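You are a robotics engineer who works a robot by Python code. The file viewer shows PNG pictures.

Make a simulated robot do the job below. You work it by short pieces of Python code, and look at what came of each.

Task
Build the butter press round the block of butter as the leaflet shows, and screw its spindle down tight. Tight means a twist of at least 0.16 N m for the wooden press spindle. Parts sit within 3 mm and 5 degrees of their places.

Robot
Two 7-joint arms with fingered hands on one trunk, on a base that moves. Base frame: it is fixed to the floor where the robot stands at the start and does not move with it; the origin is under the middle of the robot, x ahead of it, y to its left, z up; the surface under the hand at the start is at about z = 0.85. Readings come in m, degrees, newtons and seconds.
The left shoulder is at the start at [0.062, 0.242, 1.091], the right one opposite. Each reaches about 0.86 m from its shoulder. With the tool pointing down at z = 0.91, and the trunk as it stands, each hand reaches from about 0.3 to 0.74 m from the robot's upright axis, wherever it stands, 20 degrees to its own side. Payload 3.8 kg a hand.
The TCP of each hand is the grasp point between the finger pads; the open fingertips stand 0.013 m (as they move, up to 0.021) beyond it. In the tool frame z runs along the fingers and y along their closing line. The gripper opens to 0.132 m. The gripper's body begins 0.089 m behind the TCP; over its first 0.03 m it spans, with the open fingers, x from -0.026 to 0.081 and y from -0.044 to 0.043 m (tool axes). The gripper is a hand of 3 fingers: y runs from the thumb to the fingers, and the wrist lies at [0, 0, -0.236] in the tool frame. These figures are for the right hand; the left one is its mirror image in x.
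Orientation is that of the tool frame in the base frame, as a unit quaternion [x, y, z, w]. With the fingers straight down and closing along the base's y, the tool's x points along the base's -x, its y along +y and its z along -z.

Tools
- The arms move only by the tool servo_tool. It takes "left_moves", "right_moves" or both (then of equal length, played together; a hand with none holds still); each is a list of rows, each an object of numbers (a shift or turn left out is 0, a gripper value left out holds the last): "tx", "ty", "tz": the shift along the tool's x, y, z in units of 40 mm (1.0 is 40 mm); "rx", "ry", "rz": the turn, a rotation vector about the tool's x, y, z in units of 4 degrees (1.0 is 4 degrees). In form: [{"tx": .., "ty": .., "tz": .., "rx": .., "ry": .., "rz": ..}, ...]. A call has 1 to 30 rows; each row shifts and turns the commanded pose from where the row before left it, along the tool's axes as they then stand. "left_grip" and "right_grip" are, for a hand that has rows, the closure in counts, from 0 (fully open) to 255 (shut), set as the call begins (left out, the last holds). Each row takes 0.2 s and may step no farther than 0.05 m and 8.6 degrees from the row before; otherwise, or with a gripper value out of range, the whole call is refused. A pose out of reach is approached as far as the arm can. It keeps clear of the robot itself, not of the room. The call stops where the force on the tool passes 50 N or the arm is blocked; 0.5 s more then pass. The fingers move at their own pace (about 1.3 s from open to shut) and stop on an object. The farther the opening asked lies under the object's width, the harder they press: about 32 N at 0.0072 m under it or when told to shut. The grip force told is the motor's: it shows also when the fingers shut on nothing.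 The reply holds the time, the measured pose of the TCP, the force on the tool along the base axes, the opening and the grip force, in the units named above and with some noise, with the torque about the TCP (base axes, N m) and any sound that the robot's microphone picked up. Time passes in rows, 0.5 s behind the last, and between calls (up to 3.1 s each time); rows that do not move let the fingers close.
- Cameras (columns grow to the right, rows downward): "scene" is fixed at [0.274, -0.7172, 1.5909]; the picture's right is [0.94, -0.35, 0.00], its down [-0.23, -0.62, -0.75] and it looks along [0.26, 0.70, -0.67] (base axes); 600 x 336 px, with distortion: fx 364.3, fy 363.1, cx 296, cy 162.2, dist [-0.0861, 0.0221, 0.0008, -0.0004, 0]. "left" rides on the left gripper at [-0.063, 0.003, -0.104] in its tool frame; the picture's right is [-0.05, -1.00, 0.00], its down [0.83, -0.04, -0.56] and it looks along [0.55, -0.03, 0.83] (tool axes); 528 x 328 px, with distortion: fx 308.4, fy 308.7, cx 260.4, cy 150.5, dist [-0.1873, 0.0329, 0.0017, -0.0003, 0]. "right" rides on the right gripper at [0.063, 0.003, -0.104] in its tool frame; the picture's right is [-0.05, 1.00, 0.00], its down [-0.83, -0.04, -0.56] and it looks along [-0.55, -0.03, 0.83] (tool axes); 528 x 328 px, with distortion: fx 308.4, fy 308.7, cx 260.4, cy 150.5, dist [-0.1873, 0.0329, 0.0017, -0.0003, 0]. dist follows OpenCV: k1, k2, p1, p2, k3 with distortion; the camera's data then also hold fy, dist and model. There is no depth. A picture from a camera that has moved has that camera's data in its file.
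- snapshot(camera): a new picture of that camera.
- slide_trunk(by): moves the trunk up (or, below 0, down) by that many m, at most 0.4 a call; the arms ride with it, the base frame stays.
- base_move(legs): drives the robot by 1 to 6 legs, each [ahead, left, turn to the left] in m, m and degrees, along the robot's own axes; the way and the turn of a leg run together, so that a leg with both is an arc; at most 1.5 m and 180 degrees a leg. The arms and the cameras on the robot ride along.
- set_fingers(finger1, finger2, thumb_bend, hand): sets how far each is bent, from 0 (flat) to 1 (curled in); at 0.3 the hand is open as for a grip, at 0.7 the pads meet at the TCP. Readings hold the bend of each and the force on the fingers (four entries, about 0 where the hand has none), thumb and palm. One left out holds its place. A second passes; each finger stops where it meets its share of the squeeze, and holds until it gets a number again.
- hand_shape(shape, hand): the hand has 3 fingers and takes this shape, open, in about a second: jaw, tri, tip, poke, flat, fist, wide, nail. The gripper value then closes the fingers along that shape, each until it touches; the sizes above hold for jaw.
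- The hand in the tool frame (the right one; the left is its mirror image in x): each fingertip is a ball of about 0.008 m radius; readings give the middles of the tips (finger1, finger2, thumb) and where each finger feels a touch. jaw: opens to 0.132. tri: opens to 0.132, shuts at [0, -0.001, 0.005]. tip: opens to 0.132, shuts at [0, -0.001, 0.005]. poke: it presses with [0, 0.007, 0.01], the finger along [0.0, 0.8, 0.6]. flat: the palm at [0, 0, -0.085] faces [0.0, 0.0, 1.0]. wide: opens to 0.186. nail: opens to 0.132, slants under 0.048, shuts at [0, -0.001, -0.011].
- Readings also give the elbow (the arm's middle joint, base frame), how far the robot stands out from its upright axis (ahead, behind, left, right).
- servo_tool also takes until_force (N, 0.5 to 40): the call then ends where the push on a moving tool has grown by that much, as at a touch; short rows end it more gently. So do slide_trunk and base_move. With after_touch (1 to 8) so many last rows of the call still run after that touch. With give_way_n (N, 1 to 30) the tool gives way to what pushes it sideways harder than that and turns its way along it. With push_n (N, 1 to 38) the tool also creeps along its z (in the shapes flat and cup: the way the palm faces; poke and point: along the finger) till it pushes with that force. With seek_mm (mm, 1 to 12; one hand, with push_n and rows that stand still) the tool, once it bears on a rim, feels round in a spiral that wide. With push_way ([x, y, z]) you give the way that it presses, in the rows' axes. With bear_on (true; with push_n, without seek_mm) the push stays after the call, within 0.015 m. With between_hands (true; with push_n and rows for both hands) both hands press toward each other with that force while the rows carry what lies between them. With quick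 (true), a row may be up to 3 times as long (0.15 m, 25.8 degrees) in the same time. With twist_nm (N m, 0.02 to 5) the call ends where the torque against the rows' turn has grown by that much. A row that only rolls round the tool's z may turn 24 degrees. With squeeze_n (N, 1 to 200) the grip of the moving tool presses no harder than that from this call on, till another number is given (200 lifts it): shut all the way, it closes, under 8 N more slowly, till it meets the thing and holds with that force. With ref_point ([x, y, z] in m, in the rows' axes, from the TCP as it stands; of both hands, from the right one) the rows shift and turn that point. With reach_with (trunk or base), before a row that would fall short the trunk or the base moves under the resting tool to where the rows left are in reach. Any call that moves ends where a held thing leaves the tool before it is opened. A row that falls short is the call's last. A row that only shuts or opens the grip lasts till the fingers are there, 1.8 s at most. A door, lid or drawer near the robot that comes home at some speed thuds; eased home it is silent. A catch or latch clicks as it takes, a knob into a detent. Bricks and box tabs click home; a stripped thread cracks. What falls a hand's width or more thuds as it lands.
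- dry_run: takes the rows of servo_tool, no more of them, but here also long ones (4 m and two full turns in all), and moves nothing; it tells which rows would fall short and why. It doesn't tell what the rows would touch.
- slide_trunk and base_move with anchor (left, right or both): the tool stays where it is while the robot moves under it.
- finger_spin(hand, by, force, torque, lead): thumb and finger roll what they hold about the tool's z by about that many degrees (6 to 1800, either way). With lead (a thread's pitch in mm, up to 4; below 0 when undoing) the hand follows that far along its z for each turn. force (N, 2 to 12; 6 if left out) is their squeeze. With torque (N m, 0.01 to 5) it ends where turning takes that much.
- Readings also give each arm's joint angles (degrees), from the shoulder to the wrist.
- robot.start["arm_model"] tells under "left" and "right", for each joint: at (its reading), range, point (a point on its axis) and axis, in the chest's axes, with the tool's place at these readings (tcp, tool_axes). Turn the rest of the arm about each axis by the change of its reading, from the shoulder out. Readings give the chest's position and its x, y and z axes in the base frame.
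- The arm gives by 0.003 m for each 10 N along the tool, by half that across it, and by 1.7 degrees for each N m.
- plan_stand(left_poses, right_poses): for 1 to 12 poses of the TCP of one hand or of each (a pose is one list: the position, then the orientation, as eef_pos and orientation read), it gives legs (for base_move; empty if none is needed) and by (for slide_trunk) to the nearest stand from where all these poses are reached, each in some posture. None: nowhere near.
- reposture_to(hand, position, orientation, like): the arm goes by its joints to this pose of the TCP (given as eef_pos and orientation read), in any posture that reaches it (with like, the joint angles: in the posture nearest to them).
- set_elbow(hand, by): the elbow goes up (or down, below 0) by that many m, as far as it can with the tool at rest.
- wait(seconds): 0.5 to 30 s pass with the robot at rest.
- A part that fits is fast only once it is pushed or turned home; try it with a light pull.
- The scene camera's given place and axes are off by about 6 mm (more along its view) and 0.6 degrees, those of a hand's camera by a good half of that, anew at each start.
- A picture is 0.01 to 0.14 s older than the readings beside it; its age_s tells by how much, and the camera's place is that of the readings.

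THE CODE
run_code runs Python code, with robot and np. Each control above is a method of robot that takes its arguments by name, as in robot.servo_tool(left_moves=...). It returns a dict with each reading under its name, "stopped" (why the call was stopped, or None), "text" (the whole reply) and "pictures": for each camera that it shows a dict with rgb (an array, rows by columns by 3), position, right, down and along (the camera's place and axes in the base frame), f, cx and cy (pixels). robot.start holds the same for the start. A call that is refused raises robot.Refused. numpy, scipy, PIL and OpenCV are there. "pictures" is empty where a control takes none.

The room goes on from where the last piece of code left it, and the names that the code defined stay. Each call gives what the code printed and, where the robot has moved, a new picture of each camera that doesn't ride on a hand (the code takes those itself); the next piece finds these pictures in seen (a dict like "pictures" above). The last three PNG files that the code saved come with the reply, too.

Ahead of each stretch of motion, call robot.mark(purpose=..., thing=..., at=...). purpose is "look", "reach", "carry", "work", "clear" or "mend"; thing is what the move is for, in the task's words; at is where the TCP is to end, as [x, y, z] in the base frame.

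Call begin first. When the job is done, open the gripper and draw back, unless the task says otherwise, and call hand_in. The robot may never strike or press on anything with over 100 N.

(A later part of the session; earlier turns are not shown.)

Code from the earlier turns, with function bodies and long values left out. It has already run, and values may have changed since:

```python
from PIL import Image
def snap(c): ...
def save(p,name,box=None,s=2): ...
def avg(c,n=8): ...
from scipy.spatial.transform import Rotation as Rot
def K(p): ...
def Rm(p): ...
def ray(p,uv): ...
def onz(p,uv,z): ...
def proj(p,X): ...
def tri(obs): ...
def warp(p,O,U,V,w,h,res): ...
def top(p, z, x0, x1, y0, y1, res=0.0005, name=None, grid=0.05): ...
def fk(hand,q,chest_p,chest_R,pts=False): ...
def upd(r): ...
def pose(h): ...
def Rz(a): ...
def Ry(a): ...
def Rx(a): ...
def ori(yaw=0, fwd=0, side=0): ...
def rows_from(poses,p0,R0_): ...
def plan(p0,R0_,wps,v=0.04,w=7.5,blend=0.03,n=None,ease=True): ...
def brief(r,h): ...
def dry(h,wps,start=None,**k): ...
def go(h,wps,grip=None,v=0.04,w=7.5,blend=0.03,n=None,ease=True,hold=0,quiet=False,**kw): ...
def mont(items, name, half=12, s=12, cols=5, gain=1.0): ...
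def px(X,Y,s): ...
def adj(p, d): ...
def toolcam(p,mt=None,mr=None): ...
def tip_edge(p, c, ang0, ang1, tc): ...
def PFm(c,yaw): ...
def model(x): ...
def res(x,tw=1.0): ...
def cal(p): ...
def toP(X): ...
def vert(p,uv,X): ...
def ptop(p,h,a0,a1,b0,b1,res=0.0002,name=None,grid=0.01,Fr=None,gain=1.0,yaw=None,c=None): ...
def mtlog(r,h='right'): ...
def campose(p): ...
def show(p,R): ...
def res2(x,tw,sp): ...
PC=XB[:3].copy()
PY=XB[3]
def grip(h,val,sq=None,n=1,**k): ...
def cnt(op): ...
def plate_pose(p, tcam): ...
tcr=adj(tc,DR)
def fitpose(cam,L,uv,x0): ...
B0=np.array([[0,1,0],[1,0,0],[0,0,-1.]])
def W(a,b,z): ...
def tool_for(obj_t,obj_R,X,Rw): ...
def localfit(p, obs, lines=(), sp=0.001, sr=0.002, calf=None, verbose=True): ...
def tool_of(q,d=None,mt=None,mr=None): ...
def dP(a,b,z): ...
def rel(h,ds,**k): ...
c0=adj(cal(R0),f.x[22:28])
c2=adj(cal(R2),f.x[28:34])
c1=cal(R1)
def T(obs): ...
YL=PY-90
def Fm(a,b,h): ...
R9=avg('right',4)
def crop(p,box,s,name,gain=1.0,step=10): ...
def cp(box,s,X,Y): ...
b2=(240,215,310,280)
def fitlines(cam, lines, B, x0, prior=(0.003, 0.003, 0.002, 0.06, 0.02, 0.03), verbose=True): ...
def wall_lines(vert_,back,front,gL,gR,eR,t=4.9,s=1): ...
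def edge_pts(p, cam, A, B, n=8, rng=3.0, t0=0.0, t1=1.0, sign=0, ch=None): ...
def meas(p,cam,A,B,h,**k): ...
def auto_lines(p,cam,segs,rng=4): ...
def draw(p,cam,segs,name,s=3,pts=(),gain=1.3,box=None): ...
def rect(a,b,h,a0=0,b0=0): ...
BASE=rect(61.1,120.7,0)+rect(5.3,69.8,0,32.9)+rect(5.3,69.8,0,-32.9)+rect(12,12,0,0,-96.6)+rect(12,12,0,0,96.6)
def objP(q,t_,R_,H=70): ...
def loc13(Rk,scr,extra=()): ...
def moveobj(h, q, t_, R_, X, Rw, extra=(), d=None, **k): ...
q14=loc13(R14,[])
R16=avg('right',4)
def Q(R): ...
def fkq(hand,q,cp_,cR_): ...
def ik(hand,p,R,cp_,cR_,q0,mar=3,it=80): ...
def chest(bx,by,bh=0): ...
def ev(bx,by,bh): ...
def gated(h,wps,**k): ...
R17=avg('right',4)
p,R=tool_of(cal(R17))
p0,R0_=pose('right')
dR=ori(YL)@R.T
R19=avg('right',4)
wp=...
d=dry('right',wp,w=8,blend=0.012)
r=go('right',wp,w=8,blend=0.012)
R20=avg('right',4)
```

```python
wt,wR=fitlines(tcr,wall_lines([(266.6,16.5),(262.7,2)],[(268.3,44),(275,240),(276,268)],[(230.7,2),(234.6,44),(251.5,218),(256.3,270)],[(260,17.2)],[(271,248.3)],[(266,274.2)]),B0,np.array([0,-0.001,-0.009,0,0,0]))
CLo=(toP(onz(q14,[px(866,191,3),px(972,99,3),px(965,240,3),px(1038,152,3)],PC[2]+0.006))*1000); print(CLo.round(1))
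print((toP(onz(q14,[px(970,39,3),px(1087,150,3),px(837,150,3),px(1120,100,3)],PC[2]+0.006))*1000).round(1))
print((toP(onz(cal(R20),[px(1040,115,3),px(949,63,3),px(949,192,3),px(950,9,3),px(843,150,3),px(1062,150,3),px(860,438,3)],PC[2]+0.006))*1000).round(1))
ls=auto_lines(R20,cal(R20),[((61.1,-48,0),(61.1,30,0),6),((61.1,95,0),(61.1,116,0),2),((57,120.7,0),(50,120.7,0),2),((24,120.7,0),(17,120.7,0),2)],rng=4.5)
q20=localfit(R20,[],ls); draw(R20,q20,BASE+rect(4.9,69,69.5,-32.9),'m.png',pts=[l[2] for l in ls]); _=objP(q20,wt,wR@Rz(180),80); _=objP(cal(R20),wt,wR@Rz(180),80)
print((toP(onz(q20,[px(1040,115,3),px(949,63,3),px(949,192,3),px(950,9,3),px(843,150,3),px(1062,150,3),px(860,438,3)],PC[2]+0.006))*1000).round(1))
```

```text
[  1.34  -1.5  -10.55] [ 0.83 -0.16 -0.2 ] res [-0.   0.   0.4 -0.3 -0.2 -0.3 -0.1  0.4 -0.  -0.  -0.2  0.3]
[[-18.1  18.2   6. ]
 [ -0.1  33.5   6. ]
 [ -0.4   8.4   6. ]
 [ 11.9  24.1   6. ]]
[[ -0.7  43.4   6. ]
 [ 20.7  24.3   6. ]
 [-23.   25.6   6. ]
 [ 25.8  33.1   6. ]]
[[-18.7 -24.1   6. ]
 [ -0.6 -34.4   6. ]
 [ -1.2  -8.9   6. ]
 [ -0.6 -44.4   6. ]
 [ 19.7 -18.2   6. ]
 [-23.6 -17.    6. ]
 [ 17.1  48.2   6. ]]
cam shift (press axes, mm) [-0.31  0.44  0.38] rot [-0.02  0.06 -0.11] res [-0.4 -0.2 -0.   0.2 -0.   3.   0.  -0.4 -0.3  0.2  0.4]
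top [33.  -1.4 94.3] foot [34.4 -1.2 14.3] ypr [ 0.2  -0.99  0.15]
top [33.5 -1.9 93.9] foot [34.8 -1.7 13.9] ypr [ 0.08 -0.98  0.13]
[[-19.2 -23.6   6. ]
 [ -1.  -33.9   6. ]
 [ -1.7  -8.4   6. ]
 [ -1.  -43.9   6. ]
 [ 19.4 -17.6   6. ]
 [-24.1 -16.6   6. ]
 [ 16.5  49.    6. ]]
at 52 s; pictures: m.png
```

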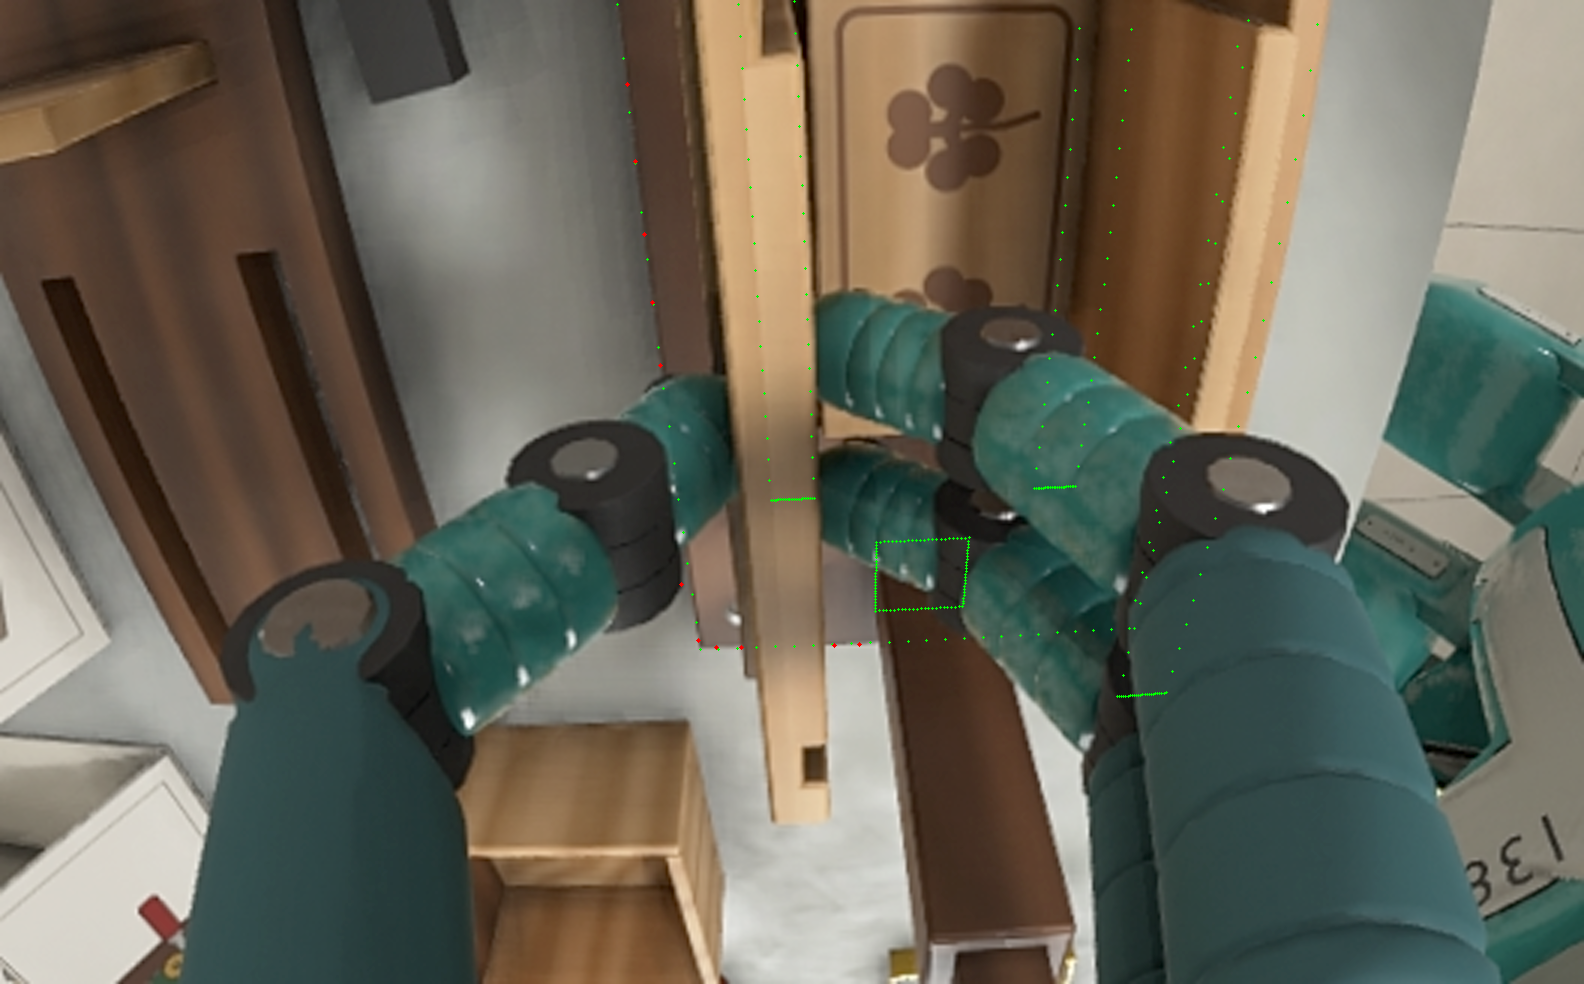

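```python
r=moveobj('right',q20,wt,wR@Rz(180),Fm(32.6,0,85),Rz(PY),extra=[dP(0,0,-18)],v=0.003,w=1.5,blend=0,ease=False,until_force=5)
R21=avg('right',4)
def loc20(Rk):
    ls=auto_lines(Rk,cal(Rk),[((61.1,-40,0),(61.1,15,0),6),((61.1,108,0),(61.1,117,0),2),((58,120.7,0),(54,120.7,0),2),((24,120.7,0),(17,120.7,0),2)],rng=4.5)
    q=localfit(Rk,[],ls); draw(Rk,q,BASE+rect(4.9,69,69.5,-32.9),'m.png',pts=[l[2] for l in ls]); return q
q21=loc20(R21); _=objP(q21,wt,wR@Rz(180),80)
```

```text
shift [-0.6  1.4 -9.3] turn [-0.15  0.99 -0.2 ]
right t=53.9 p=[ 0.5309 -0.1309  0.9415] yaw=99.6 fwd=-0.3 side=0.9 F=[0.1, -2.2, 1.5] M=[0.01, 0.01, 0.03] open=0.0051 gf=21.8 ff=[10.0, 11.6, 0.1, 0.1, 22.0, 0.0] q=[94.6, 76.1, -55.9, 119.4, 98.9, -97.3, -123.2] elb=[0.3883, -0.3878, 1.1379] stopped=stopped in row 8 (right hand): the force on the tool changed by as much as was asked; the commanded pose now lies on the row's line, as far along as the tool got
    ["right joints allow a turn about the tool's z of: [290.0, -50.0]", "stopped in row 8 (right hand): the force on the tool changed by as much as was asked; the commanded pose now lies on the row's line, as far along as the tool got"]
cam shift (press axes, mm) [0.36 0.23 0.31] rot [-0.02 -0.01 -0.03] res [ 0.  -0.3 -0.6  0.4  0.2  0.   0.  -0.  -0.1 -0.1  0.1  0. ]
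top [32.6 -0.5 78.3] foot [32.6 -0.9 -1.7] ypr [-0.05  0.03 -0.29]
at 54 s; pictures: scene, m.png
```

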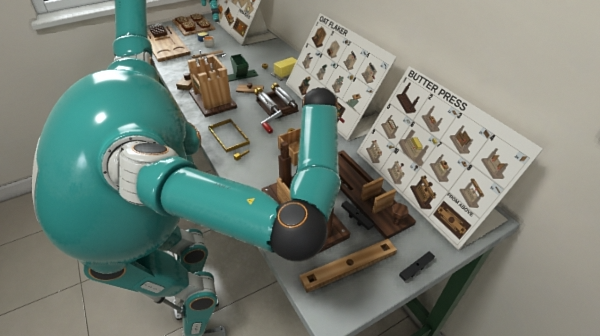

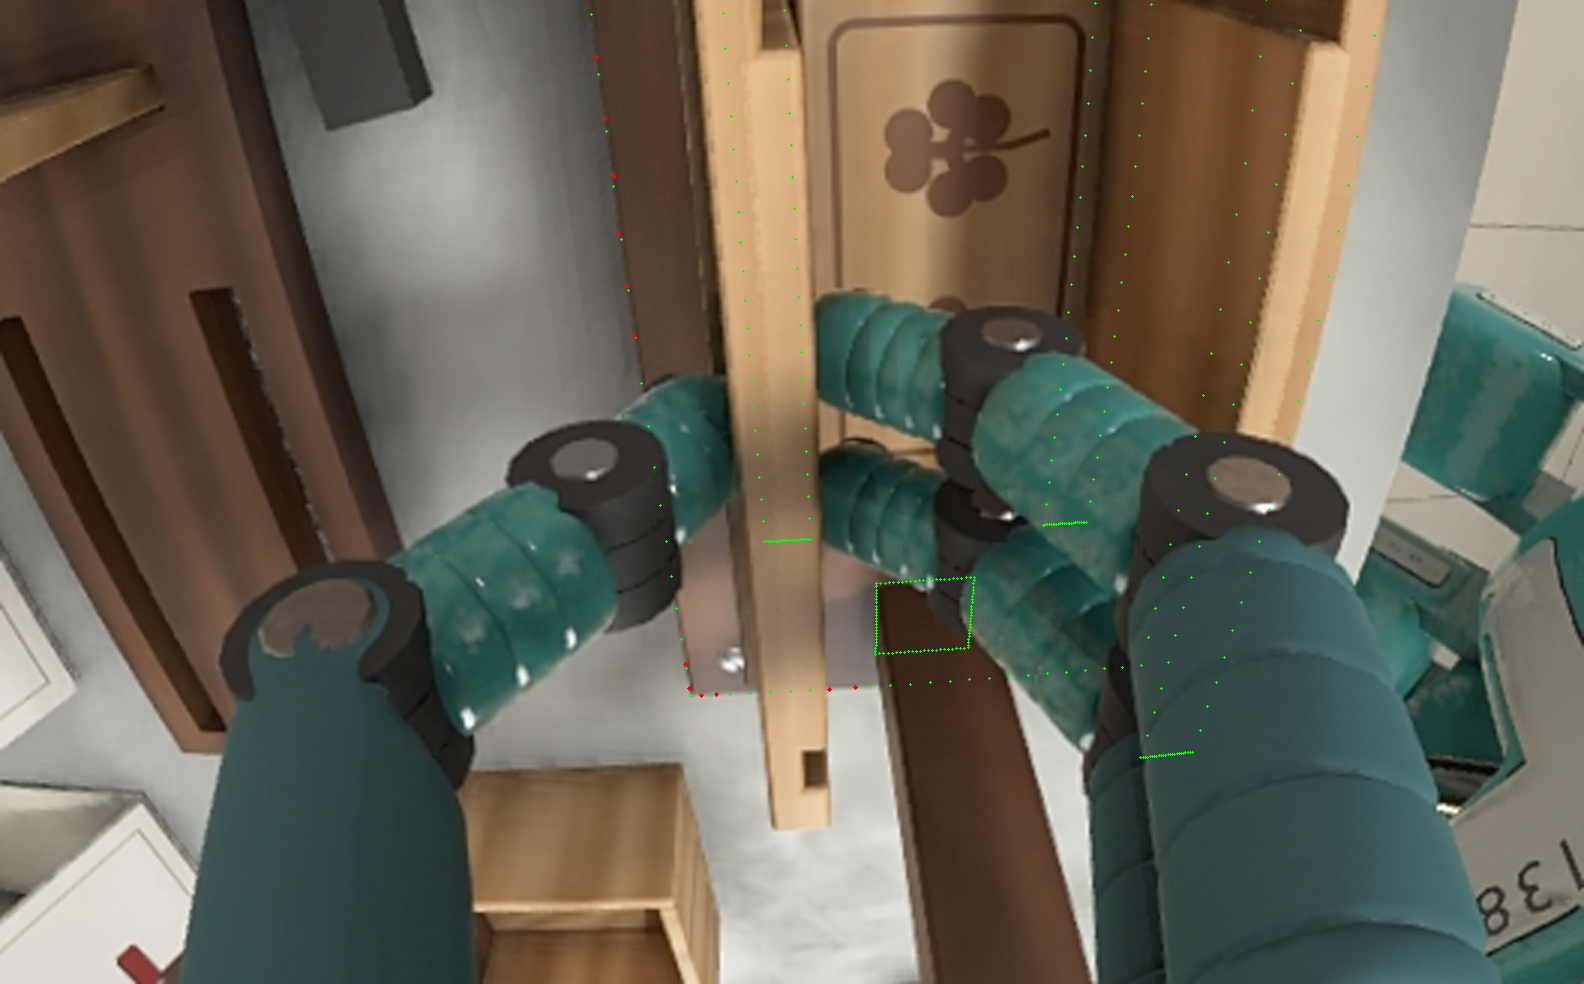

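```python
Image.fromarray(np.vstack([np.hstack([crop(q,b,11,None,gain=1.4) for q in (R20,R21)]) for b in ((215,0,285,45),b2)])).save('m2.png')
```

```text
at 54 s; pictures: m2.png
```

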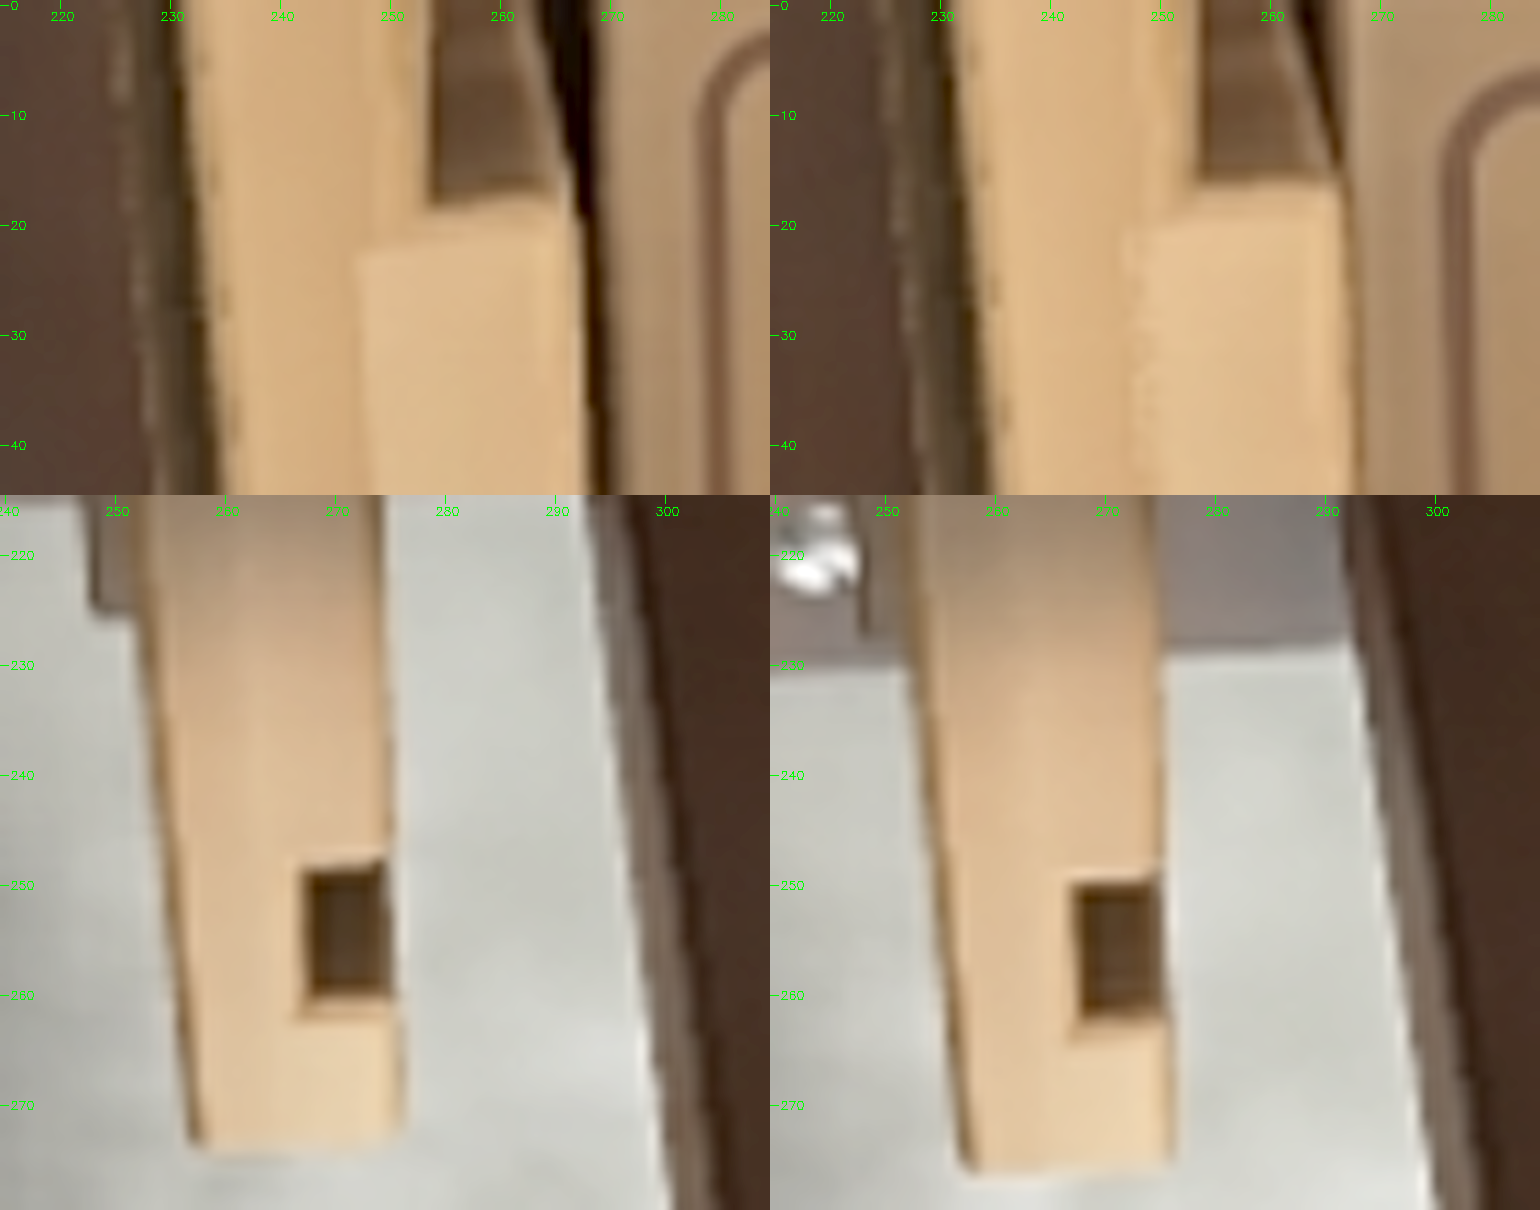

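```python
wt2,wR2=fitlines(tcr,wall_lines([(266.2,15.5),(262.0,2)],[(268.3,44),(275,240),(276,268)],[(230.7,2),(234.6,44),(251.5,218),(256.3,270)],[(260,16.1)],[(271,249.5)],[(266,276.2)]),B0,np.array([0,-0.001,-0.009,0,0,0]),prior=(0.003,0.003,0.002,0.06,0.05,0.03))
_=objP(q21,wt2,wR2@Rz(180),80)
wRr=Rot.from_rotvec([0,np.radians(-1.0),0]).as_matrix()@wR; wtr=np.array([0,0,0.0045])+wRr@wR.T@(wt-[0,0,0.0045])+[0,0,-0.0002]
_=objP(q21,wtr,wRr@Rz(180),80)
```

```text
[  1.54  -1.51 -10.6 ] [ 1.   -1.16 -0.24] res [-0.1  0.   0.6 -0.3 -0.3 -0.4 -0.1  0.5  0.1 -0.  -0.3  0.4]
top [32.6 -0.7 78.4] foot [32.8  0.3 -1.6] ypr [-0.02 -0.14  0.7 ]
top [32.6 -0.7 78.5] foot [32.6  0.3 -1.5] ypr [-0.07  0.02  0.71]
at 54 s; pictures: none, as the robot has not moved
```

```python
r=moveobj('right',q21,wt2,wR2@Rz(180),Fm(32.7,-1.6,80.0),Rz(PY)@Rx(-0.2),extra=[dP(0,0,-12.5)],v=0.002,w=1.0,blend=0,ease=False,until_force=6)
R22=avg('right',4); q22=loc20(R22); _=objP(q22,wt2,wR2@Rz(180),80)
```

```text
shift [ 0.  -1.1  1.6] turn [-0.9   0.14  0.02]
right t=55.8 p=[ 0.5314 -0.132   0.9379] yaw=99.8 fwd=-1.1 side=1.0 F=[0.4, 0.7, -1.0] M=[0.0, -0.03, 0.02] open=0.0052 gf=21.9 ff=[10.9, 10.9, 0.1, 0.0, 22.1, 0.0] q=[94.5, 75.6, -56.3, 119.7, 98.0, -97.7, -122.6] elb=[0.3903, -0.3891, 1.1365] stopped=stopped in row 7 (right hand): the force on the tool changed by as much as was asked; the commanded pose now lies on the row's line, as far along as the tool got
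    ["right joints allow a turn about the tool's z of: [290.0, -50.0]", "stopped in row 7 (right hand): the force on the tool changed by as much as was asked; the commanded pose now lies on the row's line, as far along as the tool got"]
cam shift (press axes, mm) [-0.19 -0.1  -0.14] rot [ 0.01  0.01 -0.04] res [-0.2 -0.2 -0.   0.4 -0.   0.1  0.1 -0.1 -0.4 -0.2  0.6  0.2]
top [31.9 -1.9 76.3] foot [32.1 -2.1 -3.7] ypr [ 0.07 -0.16 -0.14]
at 56 s; pictures: scene, m.png
```

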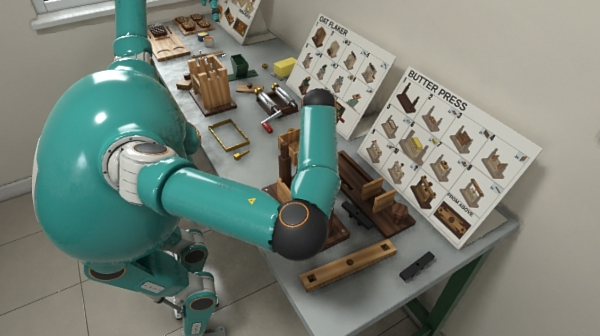

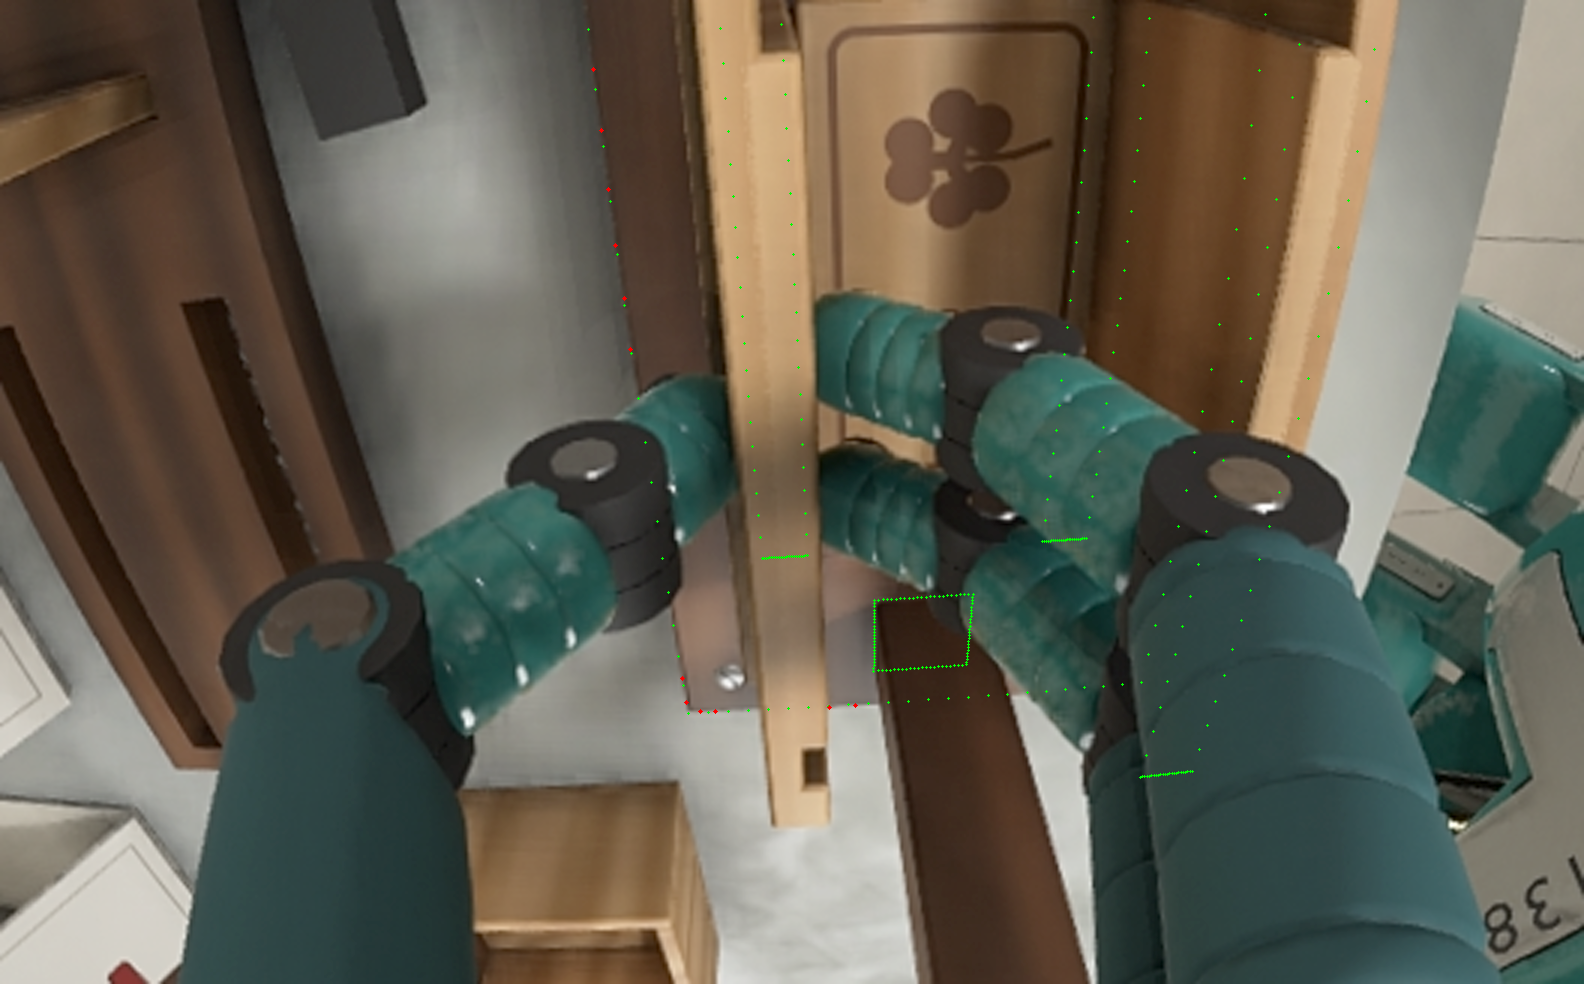

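```python
b4=(420,0,480,40)
Image.fromarray(np.vstack([np.hstack([crop(q,b,12,None,gain=1.4) for q in (R21,R22)]) for b in (b4,(220,0,280,40),(240,240,300,280))])).save('m2.png')
for q,uv in ((q20,px(1275,27,3)),(q21,px(1325,42,3)),(q22,px(1335,47,3))): print(toP(onz(q,uv,PC[2]+0.069))*1000, toP(q['position'])*1000)
for q,v in ((q20,17.2),(q21,16.1),(q22,16.8)): print(toP(onz(q,(260,v),tool_of(q)[0][2]+0.010))*1000)
```

```text
[-32.14531667 -50.22223132  69.        ] [ 30.00562501 -65.60999586 185.18843683]
[-31.75780693 -49.71651563  69.        ] [ 30.93914757 -63.97863745 169.70450003]
[-32.95161308 -50.82887569  69.        ] [ 30.28121155 -63.82134199 168.59497975]
[ 30.24546214 -50.94999453  93.78643431]
[ 29.59269943 -50.27557769  77.78012559]
[ 28.95028921 -51.18023899  75.7176279 ]
at 56 s; pictures: m2.png
```

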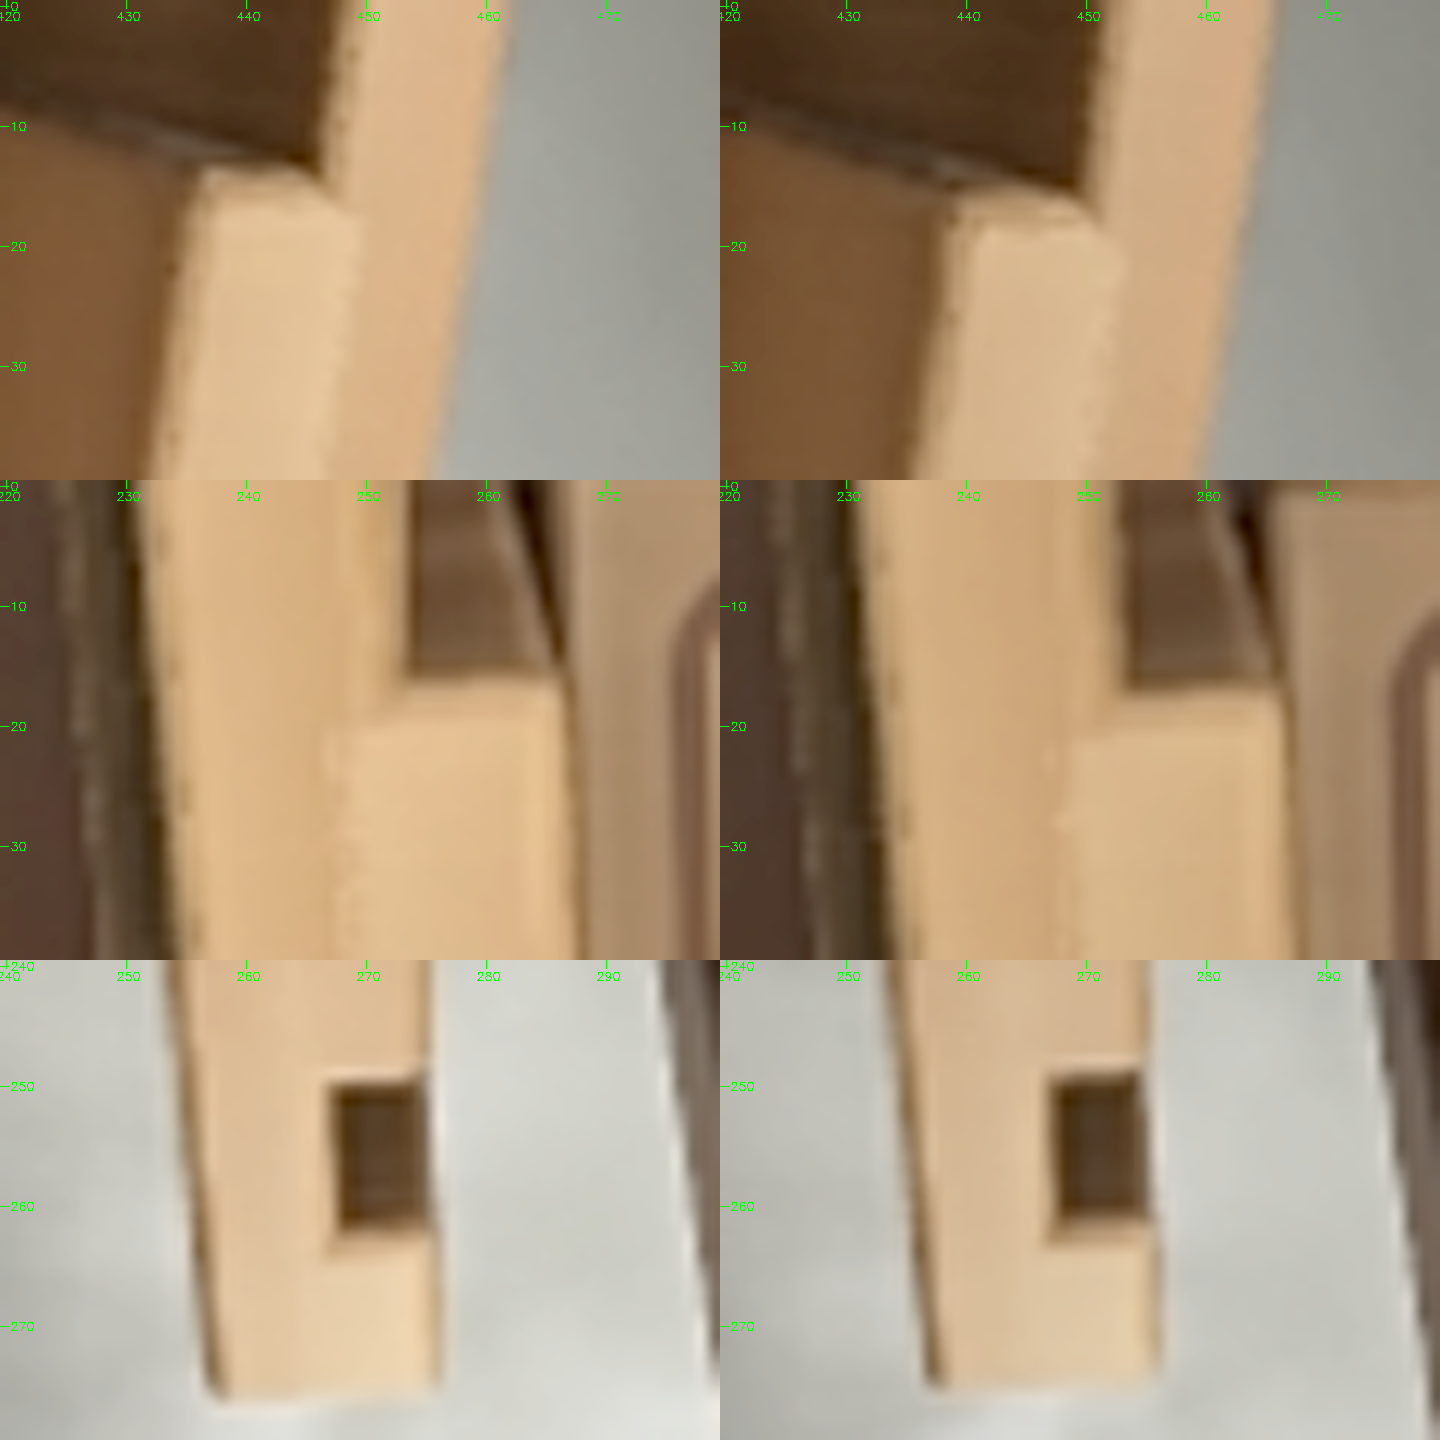

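```python
robot.mark(purpose='work',thing='second long wall, pressed home',at=list(Fm(32,0,59)))
r=upd(robot.servo_tool(right_moves=[dict(tx=0.)]*3,push_n=10,seek_mm=1.5)); brief(r,'right')
R23=avg('right',4); q23=loc20(R23); _=objP(q23,wt2,wR2@Rz(180),80)
```

```text
right t=72.9 p=[ 0.5311 -0.1307  0.9321] yaw=99.5 fwd=-1.2 side=0.9 F=[-0.2, -1.6, 3.4] M=[0.02, 0.0, -0.04] open=0.0062 gf=22.3 ff=[12.0, 11.4, 0.0, 0.0, 23.2, 0.0] q=[92.9, 74.9, -55.1, 119.7, 97.0, -98.0, -122.5] elb=[0.3937, -0.3871, 1.1321] stopped=None
    ["right joints allow a turn about the tool's z of: [290.0, -50.0]", 'the right tool went since the first touch: [-0.0001, 0.0008, 0.0]']
cam shift (press axes, mm) [-1.17  0.05 -0.11] rot [ 0.01  0.05 -0.03] res [-0.2 -0.1  0.   0.1  0.   0.3  0.1 -0.  -0.2 -0.1  0.4 -0. ]
top [32.3 -0.3 69.9] foot [ 32.5  -0.4 -10.2] ypr [-0.03 -0.11 -0.06]
at 73 s; pictures: scene, m.png
```

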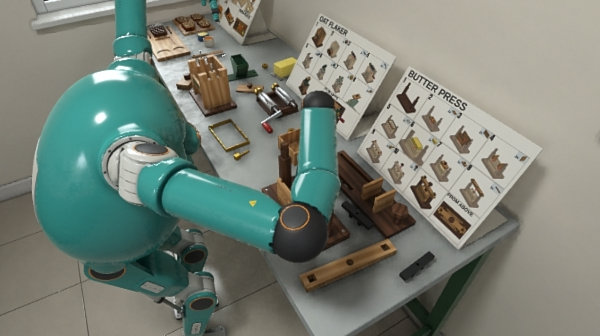

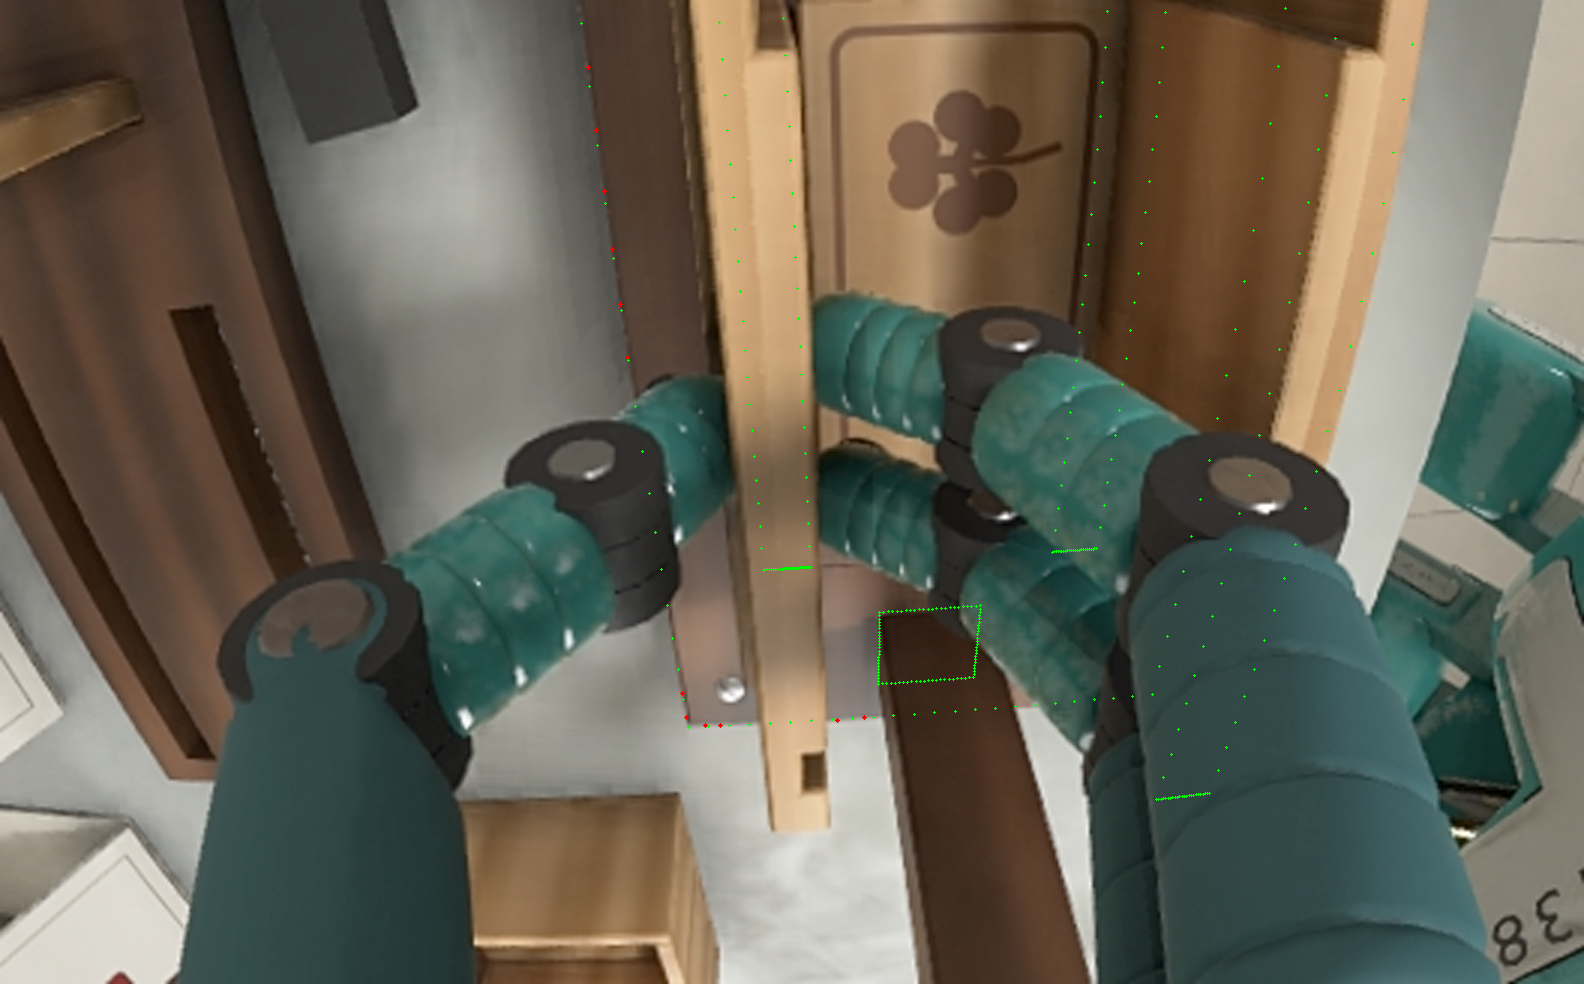

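```python
def onx(uv,x):
    d=ray(tcr,uv)[0]; t=(x-tcr['position'][0])/d[0]; return ((tcr['position']+t*d)*1000).round(1)
for nm,uv,xs in (('thumb dip',px(602,456,3),(0.009,0.011,0.013)),('thumb dip outer',px(526,470,3),(0.011,)),('thumb pip',px(332,615,3),(0.011,0.013)),('thumb pip outer',px(237,655,3),(0.012,)),
   ('f1 dip',px(1040,333,3),(0.021,0.023)),('f1 dip outer',px(1108,345,3),(0.022,)),('f1 pip',px(1280,483,3),(0.023,0.025)),('f1 pip outer',px(1378,510,3),(0.024,)),('f1 prox outer',px(1500,984,3),(0.018,)),('th prox outer',px(185,984,3),(0.006,))):
    print(nm,[onx(uv,x) for x in xs])
print('open'); 
for nm,uv,xs in (('thumb dip',px(198,490,3),(0.011,)),('thumb pip',px(160,665,3),(0.012,)),('f1 dip',px(1402,349,3),(0.022,)),('f1 pip',px(1488,527,3),(0.024,))): print(nm,[onx(uv,x) for x in xs])
# post
print('post'); 
for uvs in ([(c0,px(300,517,2.5)),(c2,px(688,273,3))],): T(uvs)
for uv in (px(700,372,3),px(765,335,3),px(808,380,3),px(750,421,3)): print([ (toP(onz(c2,uv,PC[2]+h))*1000).round(1) for h in (0.15,0.155,0.16)])
print((toP(vert(q23,px(945,942,3),Fm(9,87.6,0)))*1000).round(1),(toP(vert(q20,px(931,937,3),Fm(12,84.6,0)))*1000).round(1))
```

```text
thumb dip [array([  9. , -21.1, -14.2]), array([ 11. , -20.4, -17.3]), array([ 13. , -19.6, -20.4])]
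thumb dip outer [array([ 11. , -28.5, -19.4])]
thumb pip [array([ 11. , -42.2, -41.9]), array([ 13. , -40.6, -44.1])]
thumb pip outer [array([ 12. , -48.8, -48.1])]
f1 dip [array([ 21. ,  27.9, -12.2]), array([ 23. ,  26.7, -16.2])]
f1 dip outer [array([ 22. ,  33.8, -17.5])]
f1 pip [array([ 23. ,  40. , -44.3]), array([ 25. ,  38.2, -46.9])]
f1 pip outer [array([ 24. ,  45.7, -49.8])]
f1 prox outer [array([ 18. ,  38. , -84.1])]
th prox outer [array([  6. , -43.7, -75.4])]
open
thumb dip [array([ 11. , -68.6, -20.4])]
thumb pip [array([ 12. , -56.3, -49.5])]
f1 dip [array([ 22. ,  67.2, -20. ])]
f1 pip [array([ 24. ,  54.2, -52.8])]
post
[-12.5  86.3 108.3] [ 0.4734 -0.054   0.9802] [array([0.2, 0.1]), array([-0.2, -0. ])]
[array([ -7.1,  88.9, 150. ]), array([ -9. ,  90.9, 155. ]), array([-10.9,  92.9, 160. ])]
[array([ -5.6, 103.3, 150. ]), array([ -7.5, 104.9, 155. ]), array([ -9.5, 106.4, 160. ])]
[array([  6.9, 103.8, 150. ]), array([  4.6, 105.4, 155. ]), array([  2.2, 106.9, 160. ])]
[array([  7.2,  89.5, 150. ]), array([  4.9,  91.5, 155. ]), array([  2.5,  93.5, 160. ])]
[ 9.1 87.6 81.5] [ 11.6  84.6 107.1]
at 73 s; pictures: none, as the robot has not moved
```

```python
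c9=cal(R9); c16=cal(R16); c17=cal(R17)
print('E1 top corners'); T([(c17,px(686,724,3)),(c2,px(717,703,3)),(c9,px(803,796,3))]); T([(c17,px(950,711,3)),(c2,px(812,777,3)),(c1,px(807,148,3)),(c9,px(1068,785,3))])
print('E2 top corners'); T([(c17,px(707,841,3)),(c2,px(629,753,3)),(c9,px(808,906,3))]); T([(c17,px(938,830,3)),(c2,px(727,817,3)),(c1,px(645,156,3)),(c9,px(1039,894,3))])
for h in (0.03,0.04,0.05):
    print(h,[ (toP(onz(c,uv,PC[2]+h))*1000).round(1) for c,uv in ((c1,px(461,68,3)),(c17,px(827,920,3)),(c2,px(598,810,3)))])
Image.fromarray(np.vstack([ptop(c,0.047,0.14,0.23,-0.2,-0.02,0.00017,gain=1.5) for c in (c1,c2,c17)])).save('t.png')
```

```text
E1 top corners
[152.6 -47.8  48.9] [ 0.6591 -0.158   0.9208] [array([ 0.8, -1.6]), array([-0.1,  0.6]), array([-1.2,  0.6])]
[215.5 -48.8  48.5] [ 0.7212 -0.1481  0.9204] [array([ 1.6, -1.1]), array([-1.8,  0.2]), array([1.6, 0.8]), array([-0.8, -0.2])]
E2 top corners
[152.6 -97.4  49.4] [ 0.6675 -0.2068  0.9213] [array([ 0.8, -0.2]), array([ 0.1, -0.4]), array([-0.6,  0.8])]
[215.6 -98.3  48.3] [ 0.7298 -0.197   0.9202] [array([ 1.4, -0.7]), array([-1.7,  0.2]), array([1.8, 0.5]), array([-0.4, -0. ])]
0.03 [array([ 189.7, -155.9,   30. ]), array([ 183.8, -178.2,   30. ]), array([ 193.6, -161.7,   30. ])]
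0.04 [array([ 184.7, -152.3,   40. ]), array([ 183.6, -159.9,   40. ]), array([ 184.1, -150.2,   40. ])]
0.05 [array([ 179.7, -148.7,   50. ]), array([ 183.5, -141.7,   50. ]), array([ 174.6, -138.8,   50. ])]
at 73 s; pictures: t.png
```

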